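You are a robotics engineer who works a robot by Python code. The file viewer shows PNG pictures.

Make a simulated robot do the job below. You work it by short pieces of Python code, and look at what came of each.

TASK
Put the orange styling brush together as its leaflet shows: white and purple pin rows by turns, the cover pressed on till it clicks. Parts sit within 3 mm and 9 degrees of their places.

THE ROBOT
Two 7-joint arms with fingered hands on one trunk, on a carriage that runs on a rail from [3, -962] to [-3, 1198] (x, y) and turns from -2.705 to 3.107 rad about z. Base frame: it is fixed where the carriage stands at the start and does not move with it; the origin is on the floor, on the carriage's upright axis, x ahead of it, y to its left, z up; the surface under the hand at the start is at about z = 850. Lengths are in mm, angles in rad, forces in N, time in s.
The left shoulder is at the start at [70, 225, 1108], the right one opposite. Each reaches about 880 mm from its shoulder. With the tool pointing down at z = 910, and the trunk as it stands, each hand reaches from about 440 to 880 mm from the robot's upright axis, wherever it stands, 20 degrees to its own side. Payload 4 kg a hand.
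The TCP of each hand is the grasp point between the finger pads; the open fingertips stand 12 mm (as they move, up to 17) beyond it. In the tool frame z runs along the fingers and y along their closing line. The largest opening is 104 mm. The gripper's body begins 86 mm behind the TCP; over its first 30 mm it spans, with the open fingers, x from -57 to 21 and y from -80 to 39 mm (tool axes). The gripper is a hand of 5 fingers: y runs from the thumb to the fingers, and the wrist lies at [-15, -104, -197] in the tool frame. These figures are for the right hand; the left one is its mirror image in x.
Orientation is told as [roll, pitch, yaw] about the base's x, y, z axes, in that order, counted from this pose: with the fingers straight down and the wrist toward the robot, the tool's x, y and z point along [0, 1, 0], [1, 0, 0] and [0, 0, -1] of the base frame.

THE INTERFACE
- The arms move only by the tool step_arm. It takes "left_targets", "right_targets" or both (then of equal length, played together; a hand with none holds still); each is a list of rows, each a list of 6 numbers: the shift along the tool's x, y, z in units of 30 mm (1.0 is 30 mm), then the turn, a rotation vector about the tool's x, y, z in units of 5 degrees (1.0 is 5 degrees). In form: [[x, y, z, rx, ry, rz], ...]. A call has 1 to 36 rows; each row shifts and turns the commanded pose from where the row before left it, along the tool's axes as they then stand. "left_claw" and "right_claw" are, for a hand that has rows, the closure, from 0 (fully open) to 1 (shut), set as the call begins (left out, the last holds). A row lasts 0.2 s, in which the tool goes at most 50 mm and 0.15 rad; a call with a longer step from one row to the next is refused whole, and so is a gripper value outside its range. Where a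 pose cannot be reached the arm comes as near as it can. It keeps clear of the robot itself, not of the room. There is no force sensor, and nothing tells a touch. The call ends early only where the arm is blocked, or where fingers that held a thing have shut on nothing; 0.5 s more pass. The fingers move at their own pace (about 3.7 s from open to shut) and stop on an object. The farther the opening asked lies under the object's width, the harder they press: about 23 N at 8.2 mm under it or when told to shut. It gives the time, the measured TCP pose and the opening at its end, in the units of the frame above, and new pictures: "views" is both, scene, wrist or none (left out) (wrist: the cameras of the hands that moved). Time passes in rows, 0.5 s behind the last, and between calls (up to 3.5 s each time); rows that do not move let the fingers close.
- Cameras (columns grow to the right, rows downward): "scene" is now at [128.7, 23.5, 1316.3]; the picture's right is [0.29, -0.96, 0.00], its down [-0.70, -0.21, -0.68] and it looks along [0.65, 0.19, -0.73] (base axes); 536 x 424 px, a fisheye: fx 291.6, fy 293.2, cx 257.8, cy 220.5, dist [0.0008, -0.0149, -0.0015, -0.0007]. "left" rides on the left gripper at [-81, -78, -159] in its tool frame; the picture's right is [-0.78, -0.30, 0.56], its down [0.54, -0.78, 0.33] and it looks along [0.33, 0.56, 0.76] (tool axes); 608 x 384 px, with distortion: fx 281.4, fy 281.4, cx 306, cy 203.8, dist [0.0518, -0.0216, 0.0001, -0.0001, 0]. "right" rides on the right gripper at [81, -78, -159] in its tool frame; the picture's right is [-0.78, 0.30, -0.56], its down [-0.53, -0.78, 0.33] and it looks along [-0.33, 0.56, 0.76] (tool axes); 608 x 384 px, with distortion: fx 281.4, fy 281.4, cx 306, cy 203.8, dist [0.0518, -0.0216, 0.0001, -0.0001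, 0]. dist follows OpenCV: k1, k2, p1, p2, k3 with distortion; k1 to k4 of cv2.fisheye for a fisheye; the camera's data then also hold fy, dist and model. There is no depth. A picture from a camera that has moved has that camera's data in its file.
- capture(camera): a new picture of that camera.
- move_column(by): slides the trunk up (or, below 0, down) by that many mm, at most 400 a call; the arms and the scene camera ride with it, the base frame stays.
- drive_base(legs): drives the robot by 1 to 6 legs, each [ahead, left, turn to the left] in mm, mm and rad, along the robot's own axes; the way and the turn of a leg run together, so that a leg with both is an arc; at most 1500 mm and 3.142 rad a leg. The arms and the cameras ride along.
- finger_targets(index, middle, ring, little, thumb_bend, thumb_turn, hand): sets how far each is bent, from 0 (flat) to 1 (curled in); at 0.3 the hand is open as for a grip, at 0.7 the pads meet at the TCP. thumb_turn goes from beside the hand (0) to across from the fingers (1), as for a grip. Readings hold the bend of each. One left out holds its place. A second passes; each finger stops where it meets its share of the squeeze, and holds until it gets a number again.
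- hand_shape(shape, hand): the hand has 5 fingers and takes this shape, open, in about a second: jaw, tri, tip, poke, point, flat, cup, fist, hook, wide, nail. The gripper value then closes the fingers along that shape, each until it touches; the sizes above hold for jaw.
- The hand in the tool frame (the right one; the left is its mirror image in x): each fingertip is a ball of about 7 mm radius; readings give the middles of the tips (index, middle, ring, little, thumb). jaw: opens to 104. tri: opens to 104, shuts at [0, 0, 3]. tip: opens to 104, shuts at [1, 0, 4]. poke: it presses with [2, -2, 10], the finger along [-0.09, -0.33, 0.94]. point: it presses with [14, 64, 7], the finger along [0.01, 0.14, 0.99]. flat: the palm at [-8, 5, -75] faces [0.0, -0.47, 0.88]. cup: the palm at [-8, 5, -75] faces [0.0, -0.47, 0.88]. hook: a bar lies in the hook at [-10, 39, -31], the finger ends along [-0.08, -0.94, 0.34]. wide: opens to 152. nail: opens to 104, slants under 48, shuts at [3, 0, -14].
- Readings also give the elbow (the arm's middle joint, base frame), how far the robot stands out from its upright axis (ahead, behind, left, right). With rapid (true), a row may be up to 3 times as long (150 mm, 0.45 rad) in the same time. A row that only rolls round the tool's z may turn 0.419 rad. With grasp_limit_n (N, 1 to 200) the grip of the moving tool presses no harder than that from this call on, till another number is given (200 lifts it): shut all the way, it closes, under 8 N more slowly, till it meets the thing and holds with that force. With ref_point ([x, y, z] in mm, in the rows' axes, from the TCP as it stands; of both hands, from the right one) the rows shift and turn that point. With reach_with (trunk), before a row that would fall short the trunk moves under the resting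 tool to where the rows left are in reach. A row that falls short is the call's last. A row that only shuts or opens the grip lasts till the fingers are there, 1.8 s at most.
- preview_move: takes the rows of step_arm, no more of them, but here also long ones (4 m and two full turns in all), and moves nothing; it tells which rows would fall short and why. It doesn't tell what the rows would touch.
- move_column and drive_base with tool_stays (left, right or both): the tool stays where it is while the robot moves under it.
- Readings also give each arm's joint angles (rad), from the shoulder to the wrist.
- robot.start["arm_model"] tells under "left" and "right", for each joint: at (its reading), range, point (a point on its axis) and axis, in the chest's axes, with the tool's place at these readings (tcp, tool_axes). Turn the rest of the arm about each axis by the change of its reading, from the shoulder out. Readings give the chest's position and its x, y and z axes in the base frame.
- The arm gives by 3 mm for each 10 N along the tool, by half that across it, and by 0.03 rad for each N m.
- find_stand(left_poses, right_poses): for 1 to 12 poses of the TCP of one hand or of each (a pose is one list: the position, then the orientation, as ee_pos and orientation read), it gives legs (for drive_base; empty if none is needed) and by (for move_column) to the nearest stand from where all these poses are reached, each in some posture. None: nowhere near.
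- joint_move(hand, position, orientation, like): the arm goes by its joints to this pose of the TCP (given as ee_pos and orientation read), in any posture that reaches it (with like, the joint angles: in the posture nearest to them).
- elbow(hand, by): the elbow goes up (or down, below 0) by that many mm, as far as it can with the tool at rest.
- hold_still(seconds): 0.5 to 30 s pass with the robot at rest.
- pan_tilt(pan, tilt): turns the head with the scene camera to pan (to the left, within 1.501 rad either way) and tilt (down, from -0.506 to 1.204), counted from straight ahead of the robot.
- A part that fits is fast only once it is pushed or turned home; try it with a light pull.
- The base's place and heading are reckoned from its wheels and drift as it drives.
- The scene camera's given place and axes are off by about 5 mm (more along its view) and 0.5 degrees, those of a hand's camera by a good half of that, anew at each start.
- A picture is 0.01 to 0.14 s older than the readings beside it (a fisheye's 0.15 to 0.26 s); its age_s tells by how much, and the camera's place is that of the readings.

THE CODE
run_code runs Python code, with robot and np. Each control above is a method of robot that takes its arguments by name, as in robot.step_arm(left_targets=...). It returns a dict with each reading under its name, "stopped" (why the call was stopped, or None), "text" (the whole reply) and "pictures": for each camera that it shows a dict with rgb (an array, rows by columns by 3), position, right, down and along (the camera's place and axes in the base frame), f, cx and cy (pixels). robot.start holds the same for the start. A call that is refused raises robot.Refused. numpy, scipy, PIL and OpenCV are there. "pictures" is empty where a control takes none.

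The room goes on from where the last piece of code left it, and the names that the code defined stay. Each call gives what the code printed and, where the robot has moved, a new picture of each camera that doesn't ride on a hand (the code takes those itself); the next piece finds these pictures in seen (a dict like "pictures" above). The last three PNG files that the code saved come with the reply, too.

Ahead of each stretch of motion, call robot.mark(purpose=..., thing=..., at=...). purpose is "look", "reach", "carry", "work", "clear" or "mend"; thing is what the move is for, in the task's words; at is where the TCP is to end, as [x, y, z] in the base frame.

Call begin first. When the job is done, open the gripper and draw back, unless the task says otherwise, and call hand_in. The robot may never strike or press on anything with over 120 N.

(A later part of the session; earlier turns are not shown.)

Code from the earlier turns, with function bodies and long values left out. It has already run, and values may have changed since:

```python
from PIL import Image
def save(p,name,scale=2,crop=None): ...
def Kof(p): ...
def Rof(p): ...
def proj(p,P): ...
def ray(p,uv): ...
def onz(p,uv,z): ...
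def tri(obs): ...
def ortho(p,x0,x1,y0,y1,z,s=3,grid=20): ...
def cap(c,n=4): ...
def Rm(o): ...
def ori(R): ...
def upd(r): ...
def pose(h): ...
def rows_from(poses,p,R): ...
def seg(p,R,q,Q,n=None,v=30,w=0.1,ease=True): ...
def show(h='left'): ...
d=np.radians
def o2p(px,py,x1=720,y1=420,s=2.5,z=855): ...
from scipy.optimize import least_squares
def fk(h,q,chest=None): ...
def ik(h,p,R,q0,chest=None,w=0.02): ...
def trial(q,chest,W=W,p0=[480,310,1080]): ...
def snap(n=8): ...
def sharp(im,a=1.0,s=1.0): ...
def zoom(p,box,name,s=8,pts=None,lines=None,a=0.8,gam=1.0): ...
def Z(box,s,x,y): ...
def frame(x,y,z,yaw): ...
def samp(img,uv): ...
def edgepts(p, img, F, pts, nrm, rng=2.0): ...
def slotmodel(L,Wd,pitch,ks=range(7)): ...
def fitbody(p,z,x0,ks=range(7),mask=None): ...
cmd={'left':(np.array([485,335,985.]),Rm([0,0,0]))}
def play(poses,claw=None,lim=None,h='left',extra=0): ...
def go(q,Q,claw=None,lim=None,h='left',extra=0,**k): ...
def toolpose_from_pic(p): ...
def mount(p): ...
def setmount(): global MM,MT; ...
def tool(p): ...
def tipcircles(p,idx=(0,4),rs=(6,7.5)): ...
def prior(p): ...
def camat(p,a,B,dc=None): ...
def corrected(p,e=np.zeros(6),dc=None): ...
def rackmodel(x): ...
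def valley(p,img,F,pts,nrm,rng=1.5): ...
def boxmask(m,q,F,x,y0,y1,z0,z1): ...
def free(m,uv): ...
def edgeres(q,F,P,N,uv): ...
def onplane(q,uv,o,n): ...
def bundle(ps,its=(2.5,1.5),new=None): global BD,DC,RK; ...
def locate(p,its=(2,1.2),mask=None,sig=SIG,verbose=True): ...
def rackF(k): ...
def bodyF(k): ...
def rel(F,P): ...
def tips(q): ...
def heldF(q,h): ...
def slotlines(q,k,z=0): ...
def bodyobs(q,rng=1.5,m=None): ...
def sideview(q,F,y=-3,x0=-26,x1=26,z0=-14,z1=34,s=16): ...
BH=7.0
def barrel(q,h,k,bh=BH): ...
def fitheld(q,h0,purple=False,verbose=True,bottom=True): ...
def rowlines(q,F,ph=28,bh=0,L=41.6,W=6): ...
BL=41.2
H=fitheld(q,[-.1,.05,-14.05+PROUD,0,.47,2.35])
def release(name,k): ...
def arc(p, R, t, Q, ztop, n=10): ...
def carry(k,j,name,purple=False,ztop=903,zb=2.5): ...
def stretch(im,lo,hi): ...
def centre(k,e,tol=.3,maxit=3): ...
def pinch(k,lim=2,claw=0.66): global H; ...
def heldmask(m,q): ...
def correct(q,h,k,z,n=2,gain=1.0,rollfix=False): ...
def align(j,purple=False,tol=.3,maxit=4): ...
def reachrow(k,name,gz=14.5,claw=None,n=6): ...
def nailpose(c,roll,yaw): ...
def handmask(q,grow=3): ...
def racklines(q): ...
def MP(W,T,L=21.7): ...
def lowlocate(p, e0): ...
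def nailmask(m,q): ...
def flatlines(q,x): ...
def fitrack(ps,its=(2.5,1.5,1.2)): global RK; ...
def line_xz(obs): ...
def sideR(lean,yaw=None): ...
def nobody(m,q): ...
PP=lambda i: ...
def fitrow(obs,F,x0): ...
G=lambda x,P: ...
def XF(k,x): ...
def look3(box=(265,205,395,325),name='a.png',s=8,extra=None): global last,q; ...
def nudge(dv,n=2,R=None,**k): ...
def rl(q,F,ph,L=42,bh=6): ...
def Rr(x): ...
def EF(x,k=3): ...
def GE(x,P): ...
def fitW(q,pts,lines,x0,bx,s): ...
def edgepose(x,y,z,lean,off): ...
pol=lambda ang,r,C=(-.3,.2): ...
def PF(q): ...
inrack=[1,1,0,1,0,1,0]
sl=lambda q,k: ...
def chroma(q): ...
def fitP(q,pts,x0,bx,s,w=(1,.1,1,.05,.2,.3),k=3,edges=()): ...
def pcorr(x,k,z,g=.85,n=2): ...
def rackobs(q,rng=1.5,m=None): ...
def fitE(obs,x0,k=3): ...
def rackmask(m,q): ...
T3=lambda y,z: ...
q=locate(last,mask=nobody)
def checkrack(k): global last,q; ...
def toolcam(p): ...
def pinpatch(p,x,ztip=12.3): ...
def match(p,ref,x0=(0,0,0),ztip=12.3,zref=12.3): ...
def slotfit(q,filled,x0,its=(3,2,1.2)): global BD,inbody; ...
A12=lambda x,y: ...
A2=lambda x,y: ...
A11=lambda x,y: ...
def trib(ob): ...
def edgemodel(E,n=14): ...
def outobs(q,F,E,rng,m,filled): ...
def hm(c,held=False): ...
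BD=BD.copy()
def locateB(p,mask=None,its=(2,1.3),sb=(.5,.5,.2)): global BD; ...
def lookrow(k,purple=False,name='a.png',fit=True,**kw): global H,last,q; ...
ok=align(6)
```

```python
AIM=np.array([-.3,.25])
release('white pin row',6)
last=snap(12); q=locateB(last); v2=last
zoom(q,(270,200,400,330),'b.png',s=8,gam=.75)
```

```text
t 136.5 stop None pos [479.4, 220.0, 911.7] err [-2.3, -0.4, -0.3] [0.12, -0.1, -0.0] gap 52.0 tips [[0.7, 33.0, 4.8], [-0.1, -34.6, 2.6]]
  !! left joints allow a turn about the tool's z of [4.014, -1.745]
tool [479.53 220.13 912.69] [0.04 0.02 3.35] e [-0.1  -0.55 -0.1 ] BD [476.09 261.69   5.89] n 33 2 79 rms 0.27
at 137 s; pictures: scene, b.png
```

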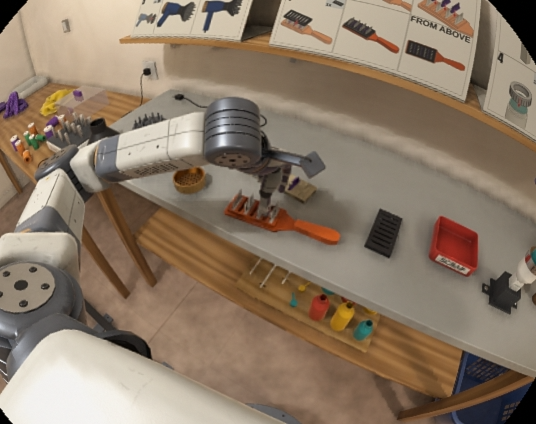

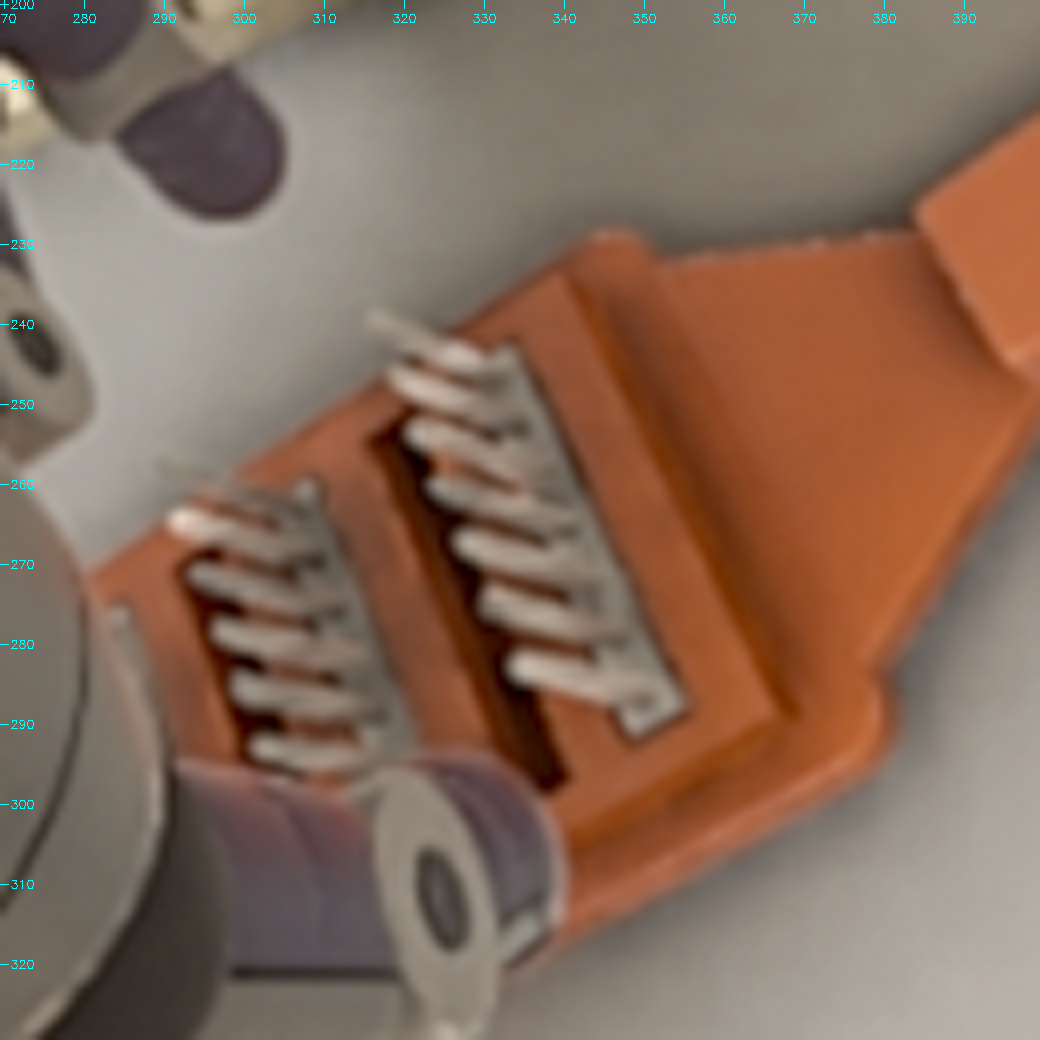

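```python
e=reachrow(0,'purple pin row',claw=0.5,n=8); v3=last
zoom(q,(285,220,350,300),'b.png',s=13,gam=.5,lines=rl(q,EF(np.array([0,0,2.1,0,0,0]),0),17)[:8])
zoom(chroma(q),(285,220,350,300),'c.png',s=13)
```

```text
t 139.2 stop None pos [605.3, 367.1, 877.3] err [-1.9, 1.1, 0.7] [0.02, 0.05, 0.15] gap 52.0 tips [[0.7, 33.0, 4.8], [-0.1, -34.6, 2.6]]
  !! left joints allow a turn about the tool's z of [2.094, -3.142]
tool [606.82 365.9  878.47] [ 0.11  0.08 -9.89] e [ 1.05 -0.78  0.7 ] [-0.05  0.    0.05] n 112 0 rms 0.56
tcp vs row [ 0.73  0.11 16.69]
at 139 s; pictures: scene, a.png, b.png, c.png
```

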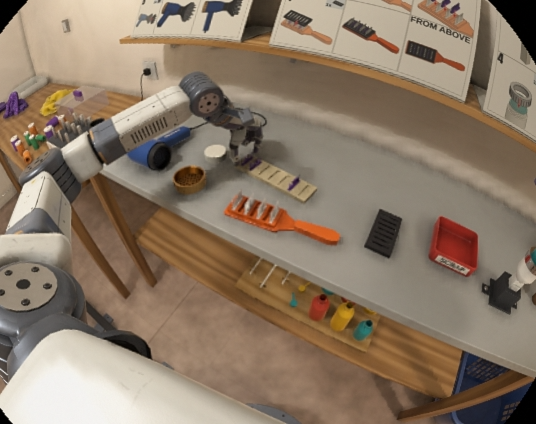

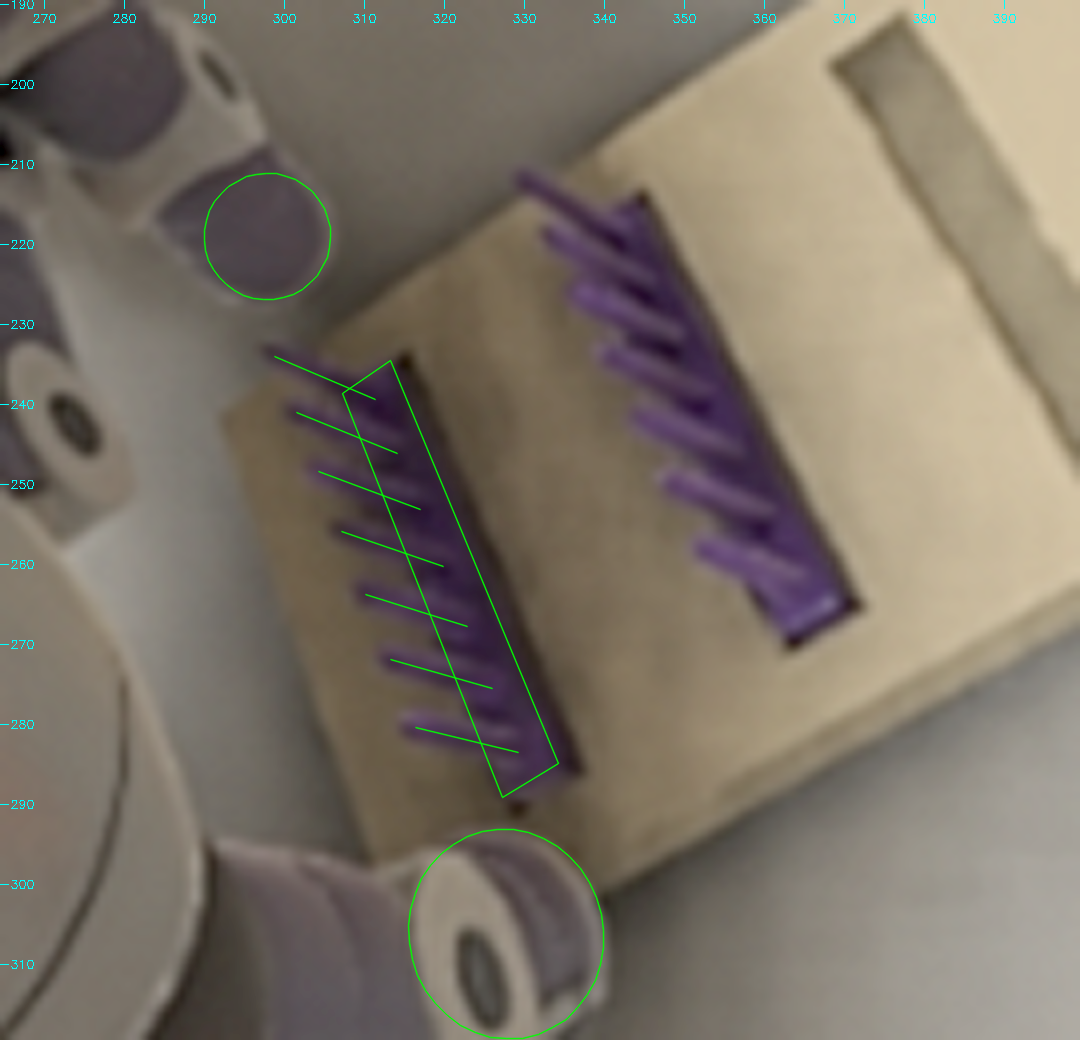

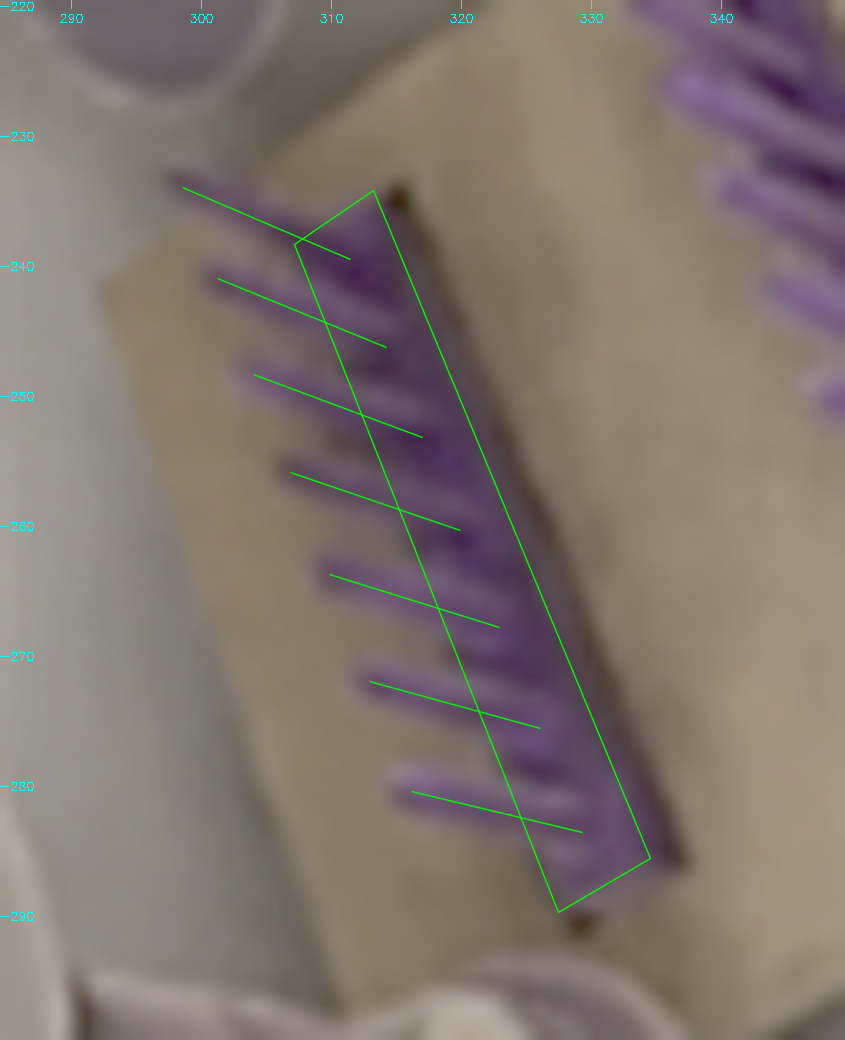

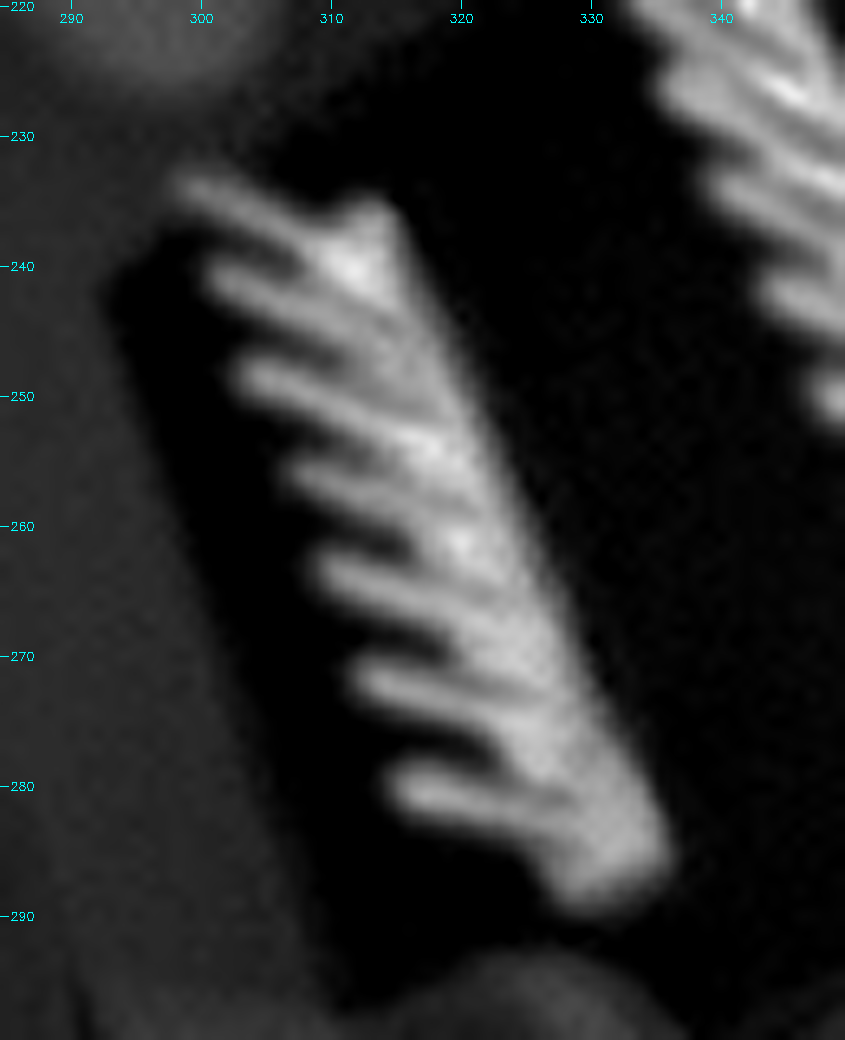

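```python
pinch(0); v4=last
zoom(q,(285,220,350,300),'b.png',s=13,gam=.5,lines=rl(q,EF(np.array([0,0,2.1,0,0,0]),0),17)[:8])
```

```text
t 140.6 stop None pos [605.2, 367.0, 877.4] err [-2.0, 1.0, 0.8] [0.08, 0.04, 0.15] gap 34.1 tips [[-0.6, 23.5, 3.8], [0.3, -25.9, 2.6]]
  !! left joints allow a turn about the tool's z of [2.094, -3.142]
tool [606.52 366.05 877.89] [ 0.15  0.05 -9.89] e [ 0.73 -0.57 -0.03] [-0.01  0.    0.03] n 109 0 rms 0.51
tcp vs row [ 0.41  0.22 16.12]
H [ -0.21  -0.22 -14.02  -0.15  -0.05   2.08]
at 141 s; pictures: scene, a.png, b.png
```

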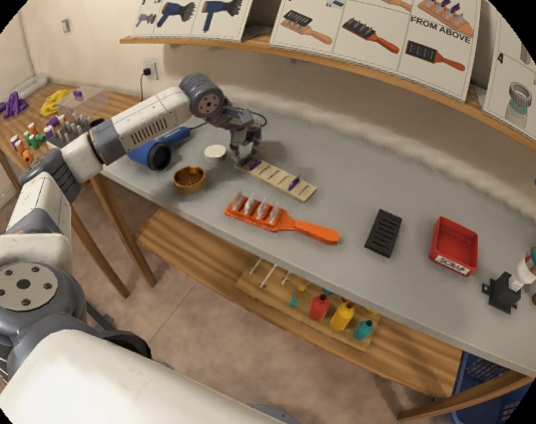

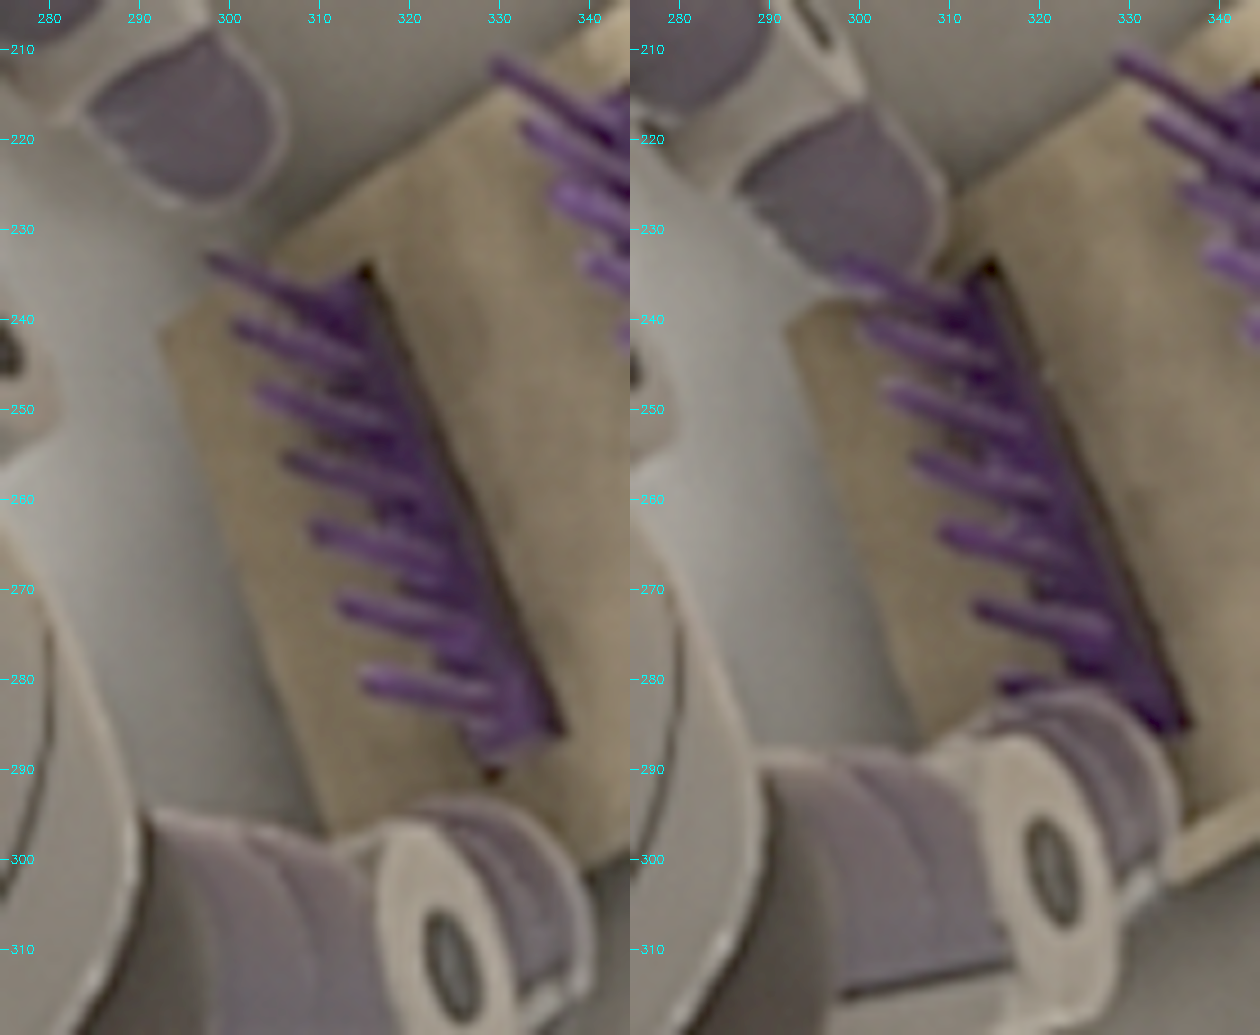

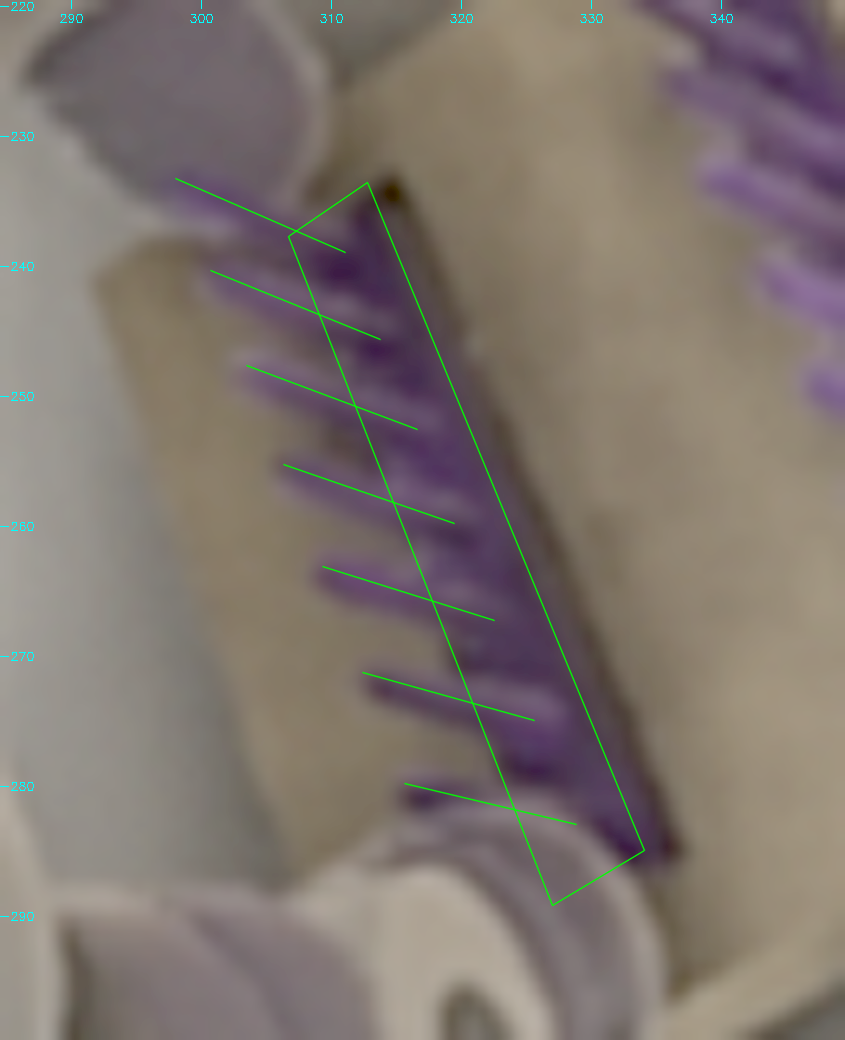

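```python
H[0]=-0.9; H[1]=-0.25; Hkeep=H.copy()
def carry(k,j,name,purple=False,ztop=903,zb=2.5,fit=True):
    Q=Rm(d([0,-H[4]+.1,BD[3]-H[5]])); t=bodyF(j)([-H[0],-H[1],-H[2]+BH+zb])[0]+[0.8,0.3,0]
    robot.mark(purpose="carry",thing=name,at=bodyF(j)([0,0,-H[2]])[0].round(1).tolist())
    play(arc(*cmd['left'],t,Q,ztop,n=7),extra=1); inrack[k]=0
    lookrow(j,purple,fit=fit)
carry(0,1,'purple pin row',True,ztop=919,zb=7,fit=False); v5=last
zoom(chroma(q),(285,220,350,300),'b.png',s=13,lines=rl(q,heldF(q,H),17))
zoom(q,(230,80,608,360),'c.png',s=3,pts=last['pts'])
```

```text
t 144.0 stop None pos [475.1, 290.5, 892.3] err [0.2, 0.3, -0.0] [0.1, 0.2, 0.09] gap 32.3 tips [[-0.1, 23.2, 5.1], [-0.3, -27.3, 2.9]]
  !! left joints allow a turn about the tool's z of [3.84, -1.92]
tool [474.37 289.81 892.09] [0.03 0.35 3.81] e [-0.06 -0.84 -0.4 ] BD [476.14 261.19   5.89] n 95 53 75 rms 0.4
bar vs slot (array([0.16, 0.39, 6.77]), array([-0.11,  0.31, -0.  ])) vis-cmd [-0.52 -0.38 -0.24]
at 144 s; pictures: scene, a.png, b.png, c.png
```

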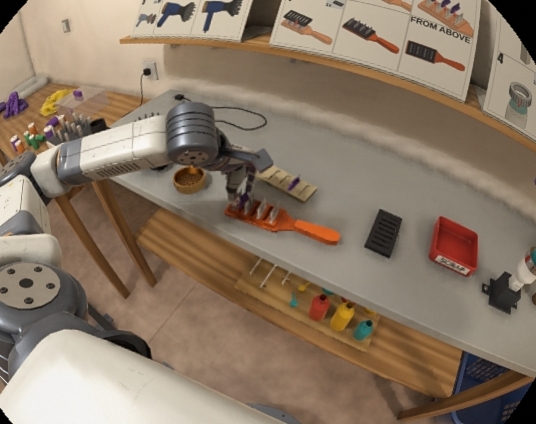

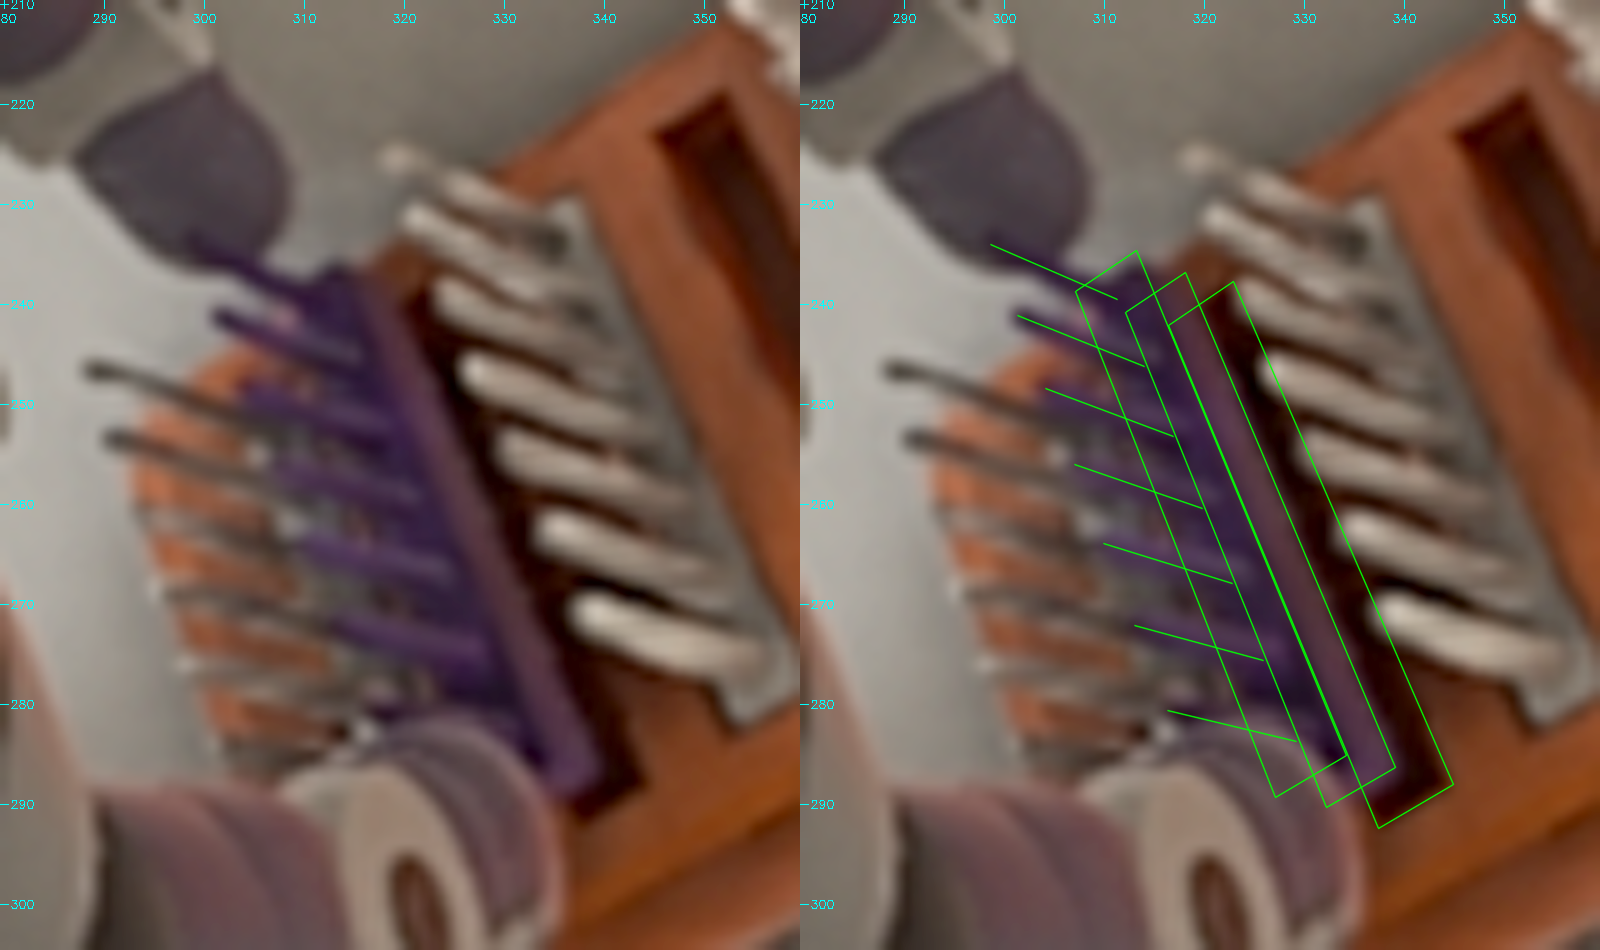

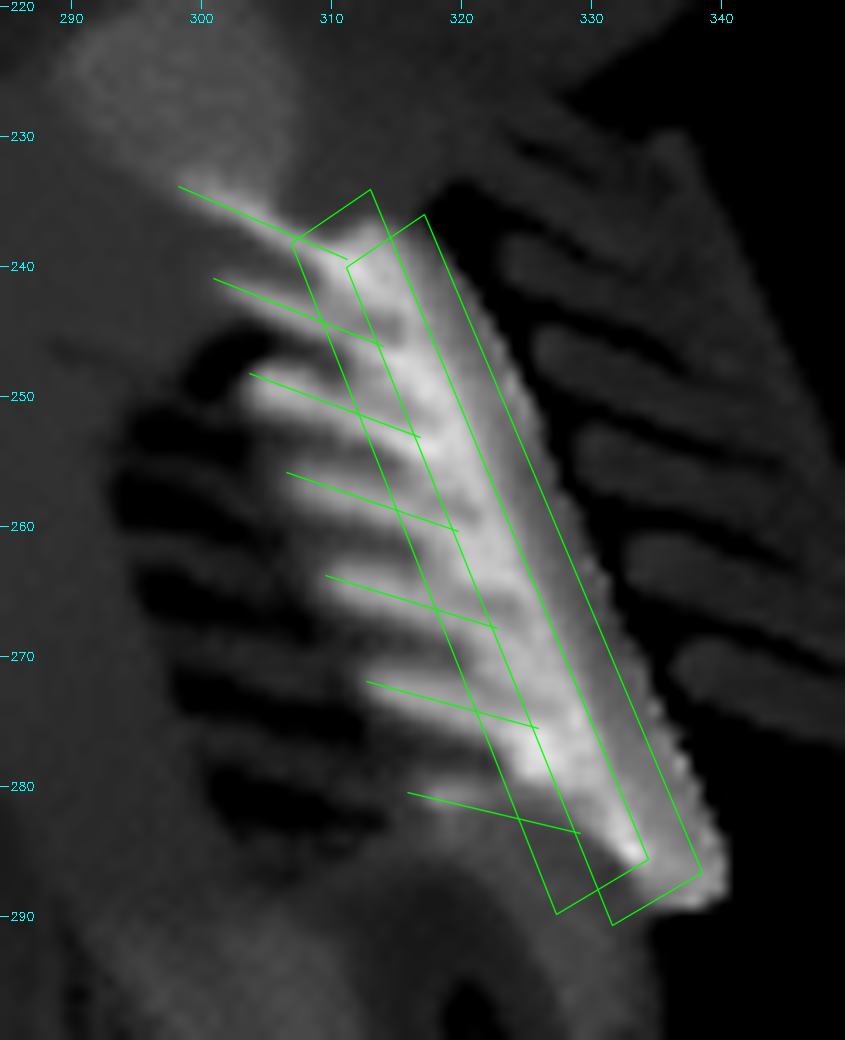

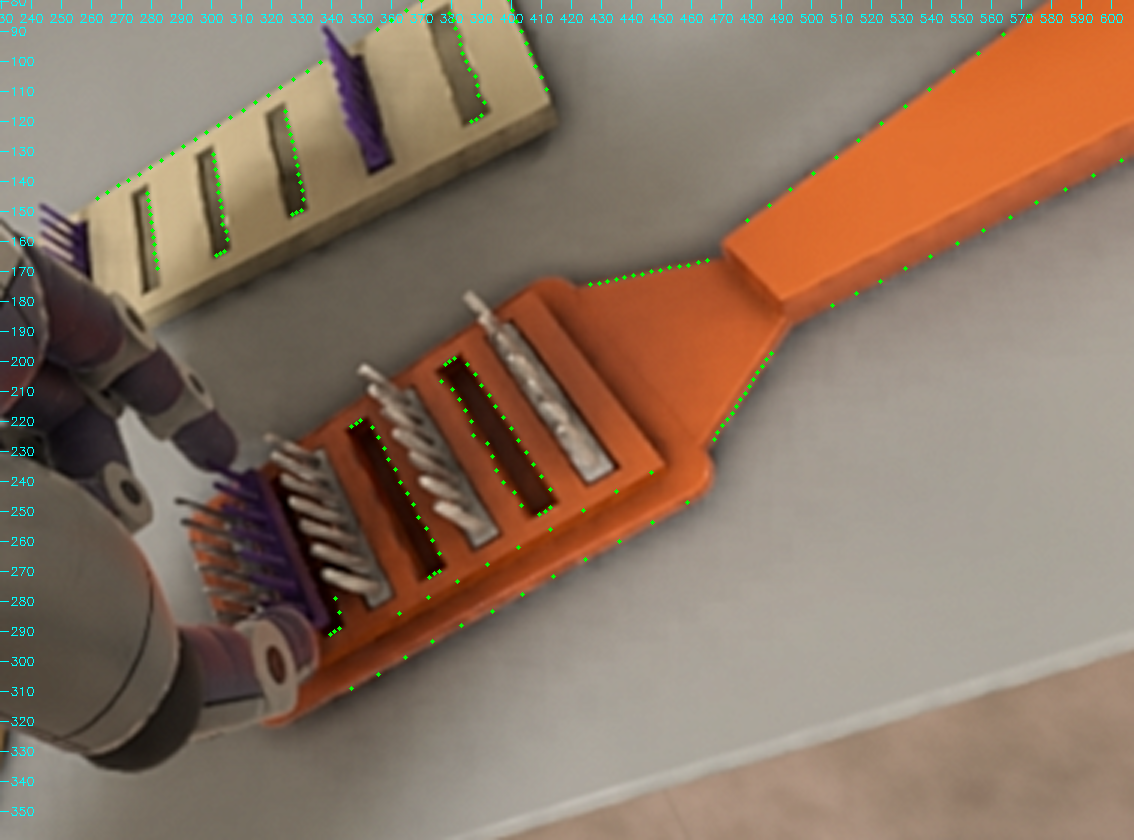

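```python
def fitheldP(q,h0):
    h=np.array(h0,float); im=q['rgb'].astype(float); B=im[:,:,2]; C=im[:,:,2]-im[:,:,1]
    for it,rng in enumerate((2.5,2,1.5)):
        F=heldF(q,h); obs=[]
        def add(img,pts,n,T,rng,w):
            ts=np.arange(-rng,rng+.01,.05); pts=np.array(pts,float); n=np.array(n,float)
            v=np.array([samp(img,proj(q,F(pts+t*n))).mean() for t in ts]); g=np.gradient(v); i=g.argmax()
            if 0<i<len(ts)-1: c=pts.mean(0); obs.append((c,np.array(T,float),proj(q,F(c+ts[i]*n))[0],w))
        for xc in (-16,-8,0,8,14):
            add(B,[[xc+t,-3,-BH] for t in np.linspace(-3.5,3.5,8)],[0,0,1],[1,0,0],rng*1.3,1)
            add(C,[[xc+t,-3,0] for t in np.linspace(-3,3,8)],[0,0,1],[1,0,0],rng*1.3,.5)
        add(C,[[BL/2,-3,z] for z in (-1,-2,-3,-4)],[-1,0,0],[0,0,1],rng*.8,.7)
        add(C,[[BL/2,y,0] for y in (-2,-1.5,-1,-.5)],[-1,0,0],[0,1,0],rng*.8,.7)
        add(B,[[-BL/2,y,-BH] for y in (-2,-1.5,-1,-.5)],[1,0,0],[0,1,0],rng*.8,1)
        def f(x):
            hh=h.copy(); hh[[0,1,5]]=x; F=heldF(q,hh); o=[]
            for c,T,uv,w in obs:
                a,b=proj(q,F([c,c+T])); t=(b-a)/np.linalg.norm(b-a); e=uv-a; o.append(w*(e[0]*t[1]-e[1]*t[0]))
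            return np.r_[o,(x-np.array(h0)[[0,1,5]])*.03]
        s=least_squares(f,h[[0,1,5]],loss='soft_l1',f_scale=.3); h[[0,1,5]]=s.x
    print('held',h.round(2),'res',s.fun[:-3].round(1)); return h
H=fitheldP(q,H); print(barrel(q,H,1))
Image.fromarray(np.hstack([zoom(q,(295,225,350,300),None,s=13,gam=.5),zoom(q,(295,225,350,300),None,s=13,gam=.5,lines=rowlines(q,heldF(q,H),ph=20,bh=BH,L=BL)+slotlines(q,1))])).save('a.png')
```

```text
held [ -1.69  -0.49 -14.02  -0.15  -0.05   2.38] res [ 0.  -0.   0.1  0.1 -0.2  0.  -0.2  0.  -0.3  0.2 -0.1 -0. ]
(array([-0.64,  0.19,  6.77]), array([-0.11,  0.31,  0.29]))
at 144 s; pictures: a.png
```

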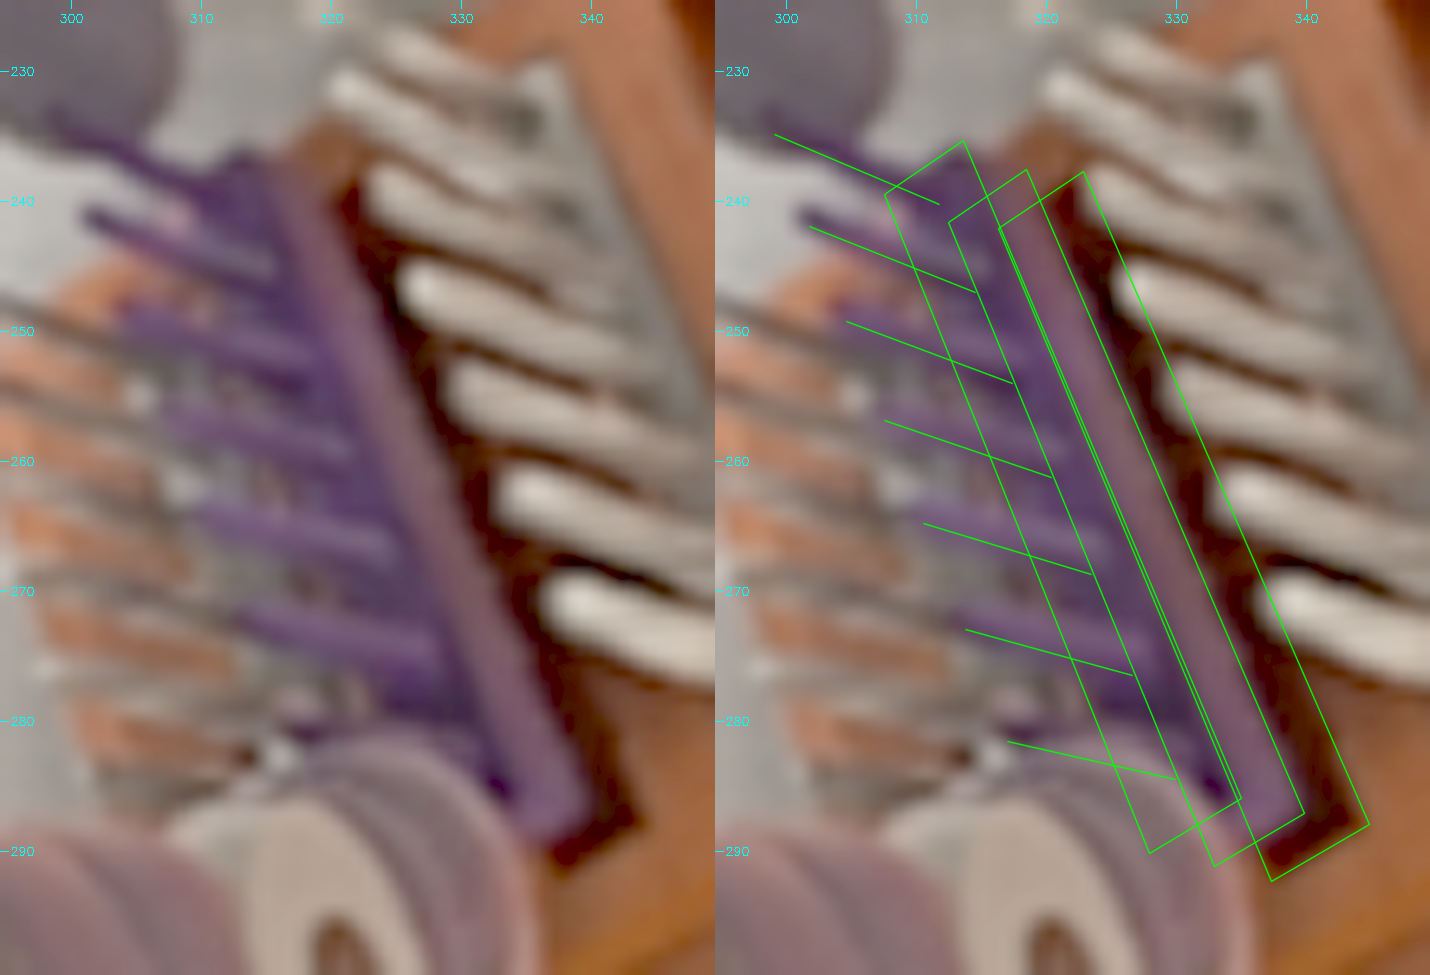

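```python
AIM=np.array([-.1,.25])
ok=align(1,True,tol=.4); print(ok); v6=last
print(fitheldP(q,H))
```

```text
t 144.8 stop None pos [475.2, 290.8, 886.9] err [-0.0, 0.5, 1.3] [-0.23, -0.2, 0.26] gap 32.3 tips [[-0.1, 23.2, 5.1], [-0.3, -27.3, 2.9]]
  !! left joints allow a turn about the tool's z of [3.84, -1.92]
tool [474.93 290.22 886.43] [-0.17 -0.32  3.73] e [ 0.03 -0.7  -0.62] BD [476.2  261.27   5.84] n 94 48 74 rms 0.4
bar vs slot (array([0.1 , 0.39, 1.09]), array([-0.33, -0.35,  0.27])) vis-cmd [-0.3  -0.05  0.86]
t 145.6 stop None pos [475.7, 290.7, 884.1] err [0.5, 0.6, -0.4] [0.11, 0.16, 0.19] gap 32.3 tips [[-0.1, 23.2, 5.1], [-0.3, -27.3, 2.9]]
  !! left joints allow a turn about the tool's z of [3.84, -1.92]
tool [475.08 289.65 884.54] [0.03 0.34 3.47] e [-0.22 -0.81  0.09] BD [476.74 261.15   5.62] n 93 48 74 rms 0.38
bar vs slot (array([-0.68,  0.07, -0.78]), array([-0.11,  0.29,  0.23])) vis-cmd [-0.13 -0.49  0.07]
t 146.6 stop None pos [474.1, 289.5, 885.6] err [-1.5, -0.8, 0.3] [-0.01, 0.1, -0.04] gap 32.3 tips [[-0.1, 23.2, 5.1], [-0.3, -27.3, 2.9]]
  !! left joints allow a turn about the tool's z of [3.84, -1.92]
tool [475.02 289.4  885.84] [-0.06 -0.02  3.23] e [ 0.69 -0.34  0.18] BD [476.59 260.97   5.6 ] n 94 48 75 rms 0.37
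bar vs slot (array([-0.48, -0.04,  0.51]), array([-0.21, -0.06,  0.01])) vis-cmd [-0.55 -0.93  0.58]
True
held [ -1.33  -0.31 -14.02  -0.15  -0.05   1.79] res [-0.   0.2 -0.4  0.1  0.   0.3 -0.1]
[ -1.32853247  -0.3057128  -14.01611964  -0.15295203  -0.04779609
   1.78503976]
at 147 s; pictures: scene, a.png
```

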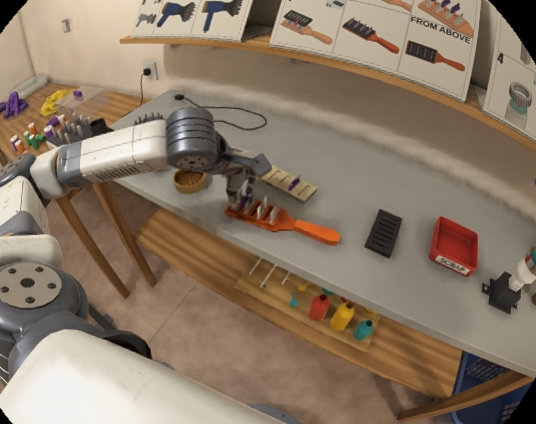

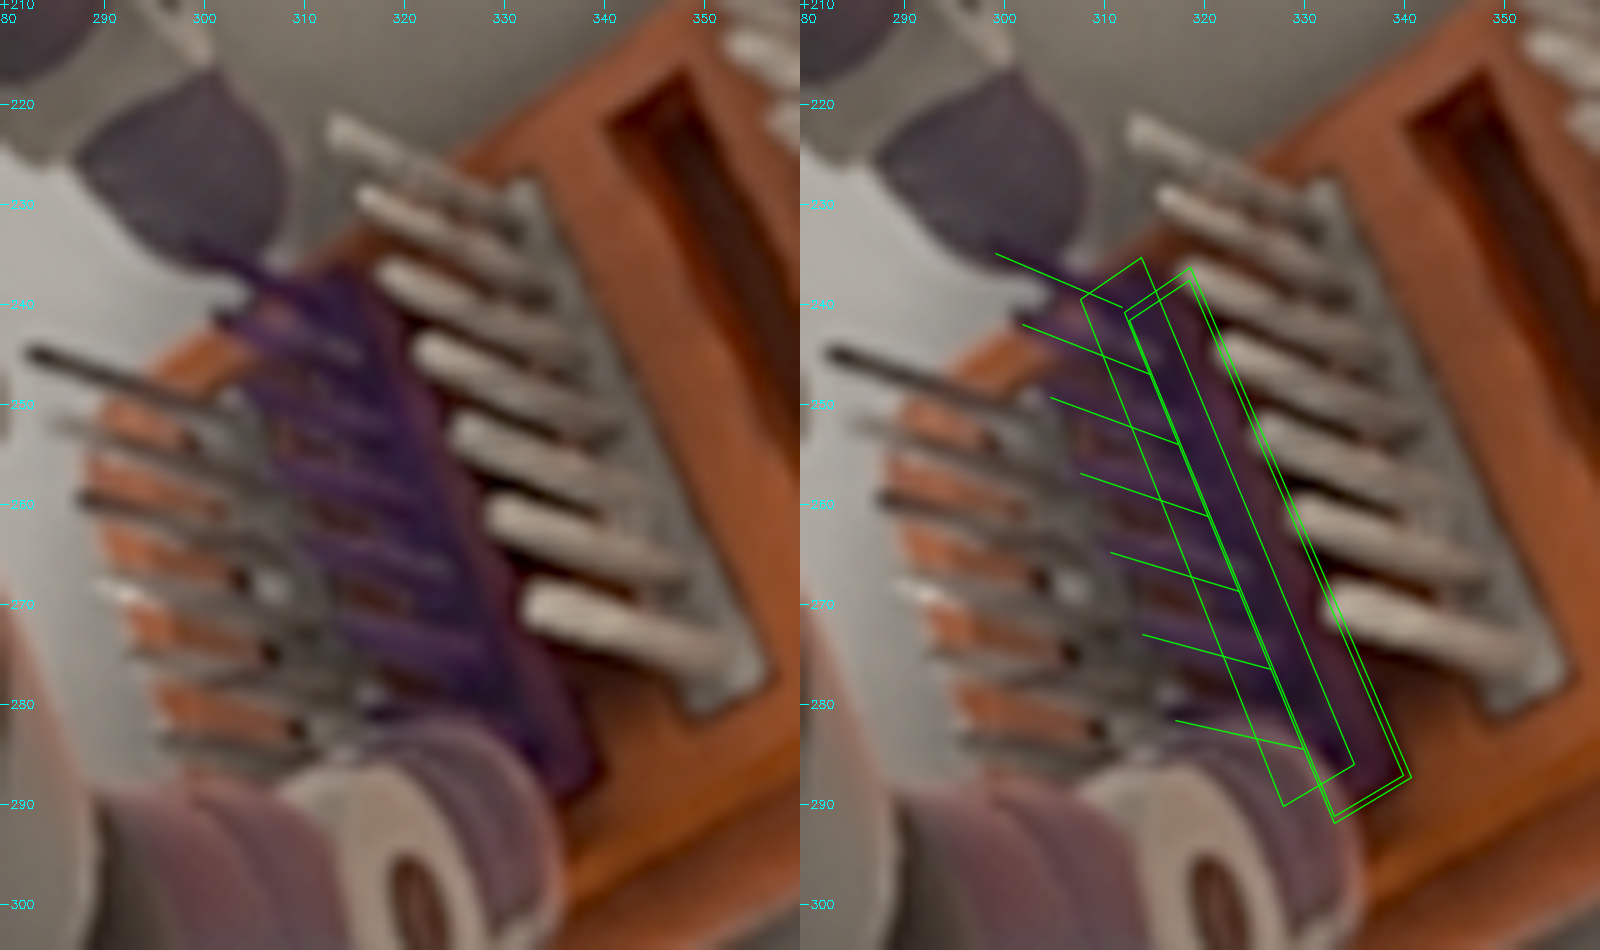

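```python
AIM=np.array([-.4,.2])
play(correct(q,H,1,-3.0,n=2,gain=.5),extra=1); lookrow(1,True,fit=False)
```

```text
t 147.3 stop None pos [476.3, 290.4, 882.8] err [0.7, -0.1, 1.0] [-0.01, 0.1, 0.07] gap 32.3 tips [[-0.1, 23.2, 5.1], [-0.3, -27.3, 2.9]]
  !! left joints allow a turn about the tool's z of [3.84, -1.92]
tool [475.61 289.67 882.17] [-0.04 -0.01  3.25] e [-0.34 -0.96 -0.26] BD [476.95 261.26   5.59] n 93 48 74 rms 0.43
bar vs slot (array([-0.26, -0.07, -3.16]), array([-0.19, -0.05,  0.04])) vis-cmd [ 0.01 -0.78  0.42]
at 147 s; pictures: scene, a.png
```

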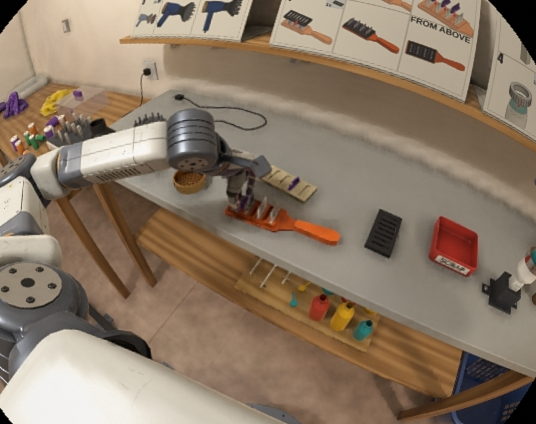

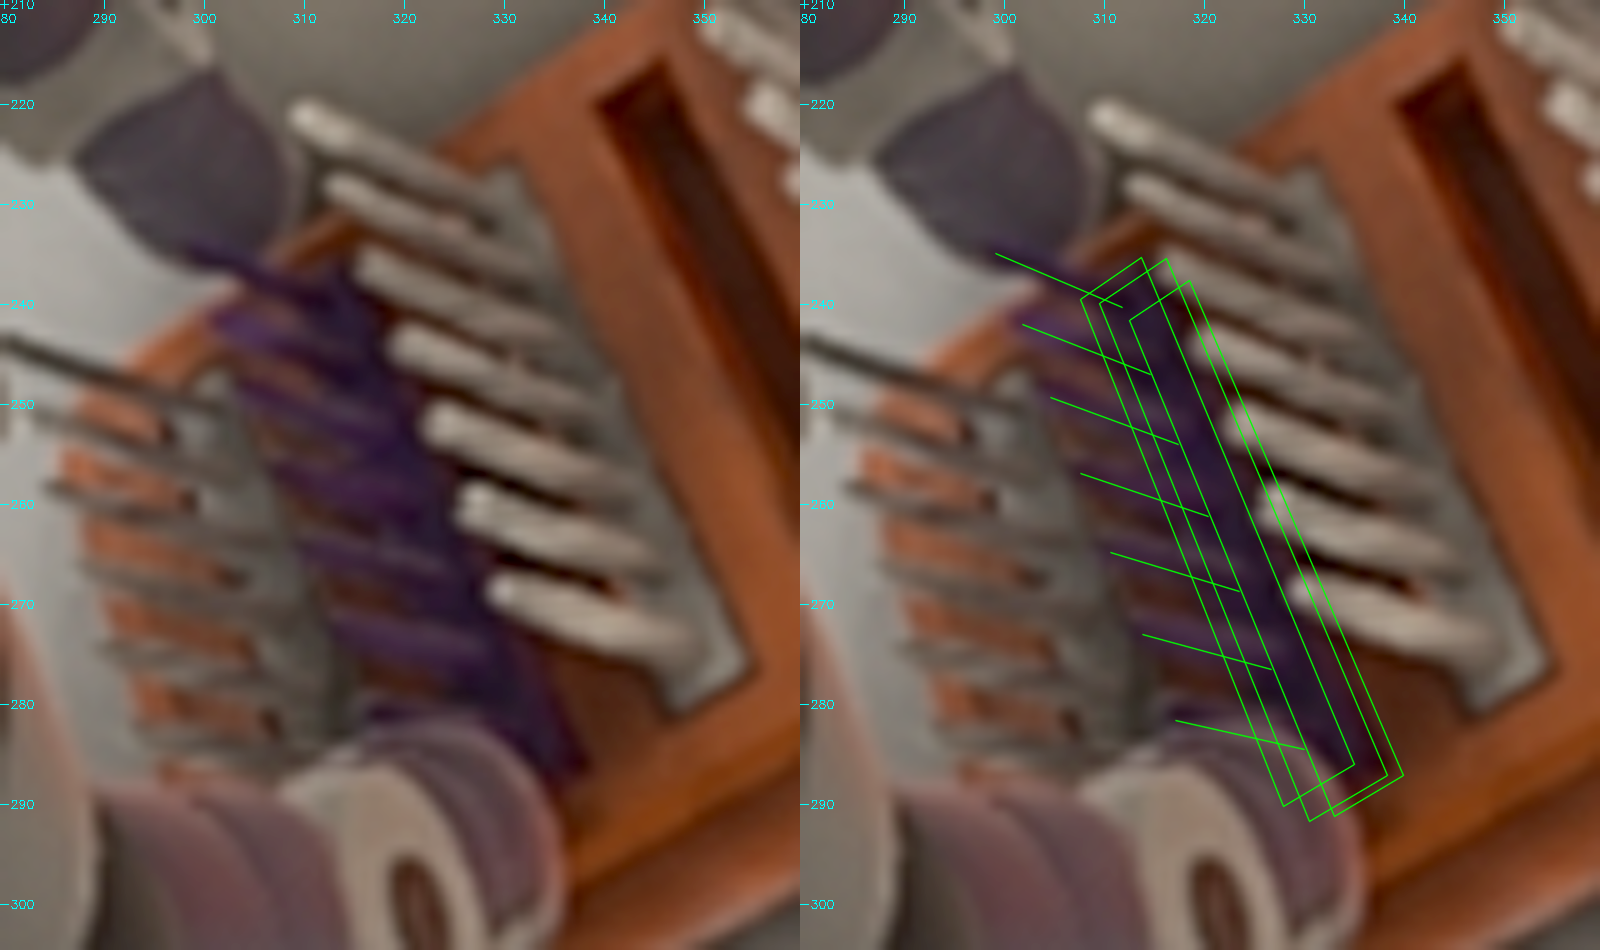

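```python
play(correct(q,H,1,-7.0,n=2,gain=.5),extra=1); lookrow(1,True,fit=False)
c,a_=barrel(q,H,1)
if c[2]<-6:
    release('purple pin row',1)
    last=snap(12); q=locateB(last); v7=last
    zoom(q,(290,205,410,325),'b.png',s=8,gam=.6)
    zoom(q,(290,205,410,325),'c.png',s=8,gam=.6,lines=rl(q,bodyF(1),17)[:8])
```

```text
t 148.0 stop None pos [474.0, 290.1, 879.8] err [-1.5, -0.5, 1.9] [-0.01, 0.1, 0.07] gap 32.3 tips [[-0.1, 23.2, 5.1], [-0.3, -27.3, 2.9]]
  !! left joints allow a turn about the tool's z of [3.84, -1.92]
tool [474.52 289.07 878.87] [-0.03 -0.03  3.24] e [ 0.17 -0.66 -0.76] BD [476.81 261.28   5.54] n 93 48 73 rms 0.43
bar vs slot (array([-1.27, -0.6 , -6.46]), array([-0.19, -0.07,  0.08])) vis-cmd [-0.99 -1.51  0.96]
t 150.6 stop None pos [475.8, 290.8, 912.8] err [0.3, 0.2, 0.8] [-0.13, 0.09, -0.04] gap 53.2 tips [[0.3, 34.0, 3.2], [-0.2, -34.7, 3.6]]
  !! left joints allow a turn about the tool's z of [3.84, -1.92]
tool [474.54 290.38 912.68] [-0.08  0.02  3.24] e [-0.28  0.31 -0.12] BD [476.81 261.05   5.58] n 97 48 81 rms 0.34
at 151 s; pictures: scene, a.png, b.png, c.png
```

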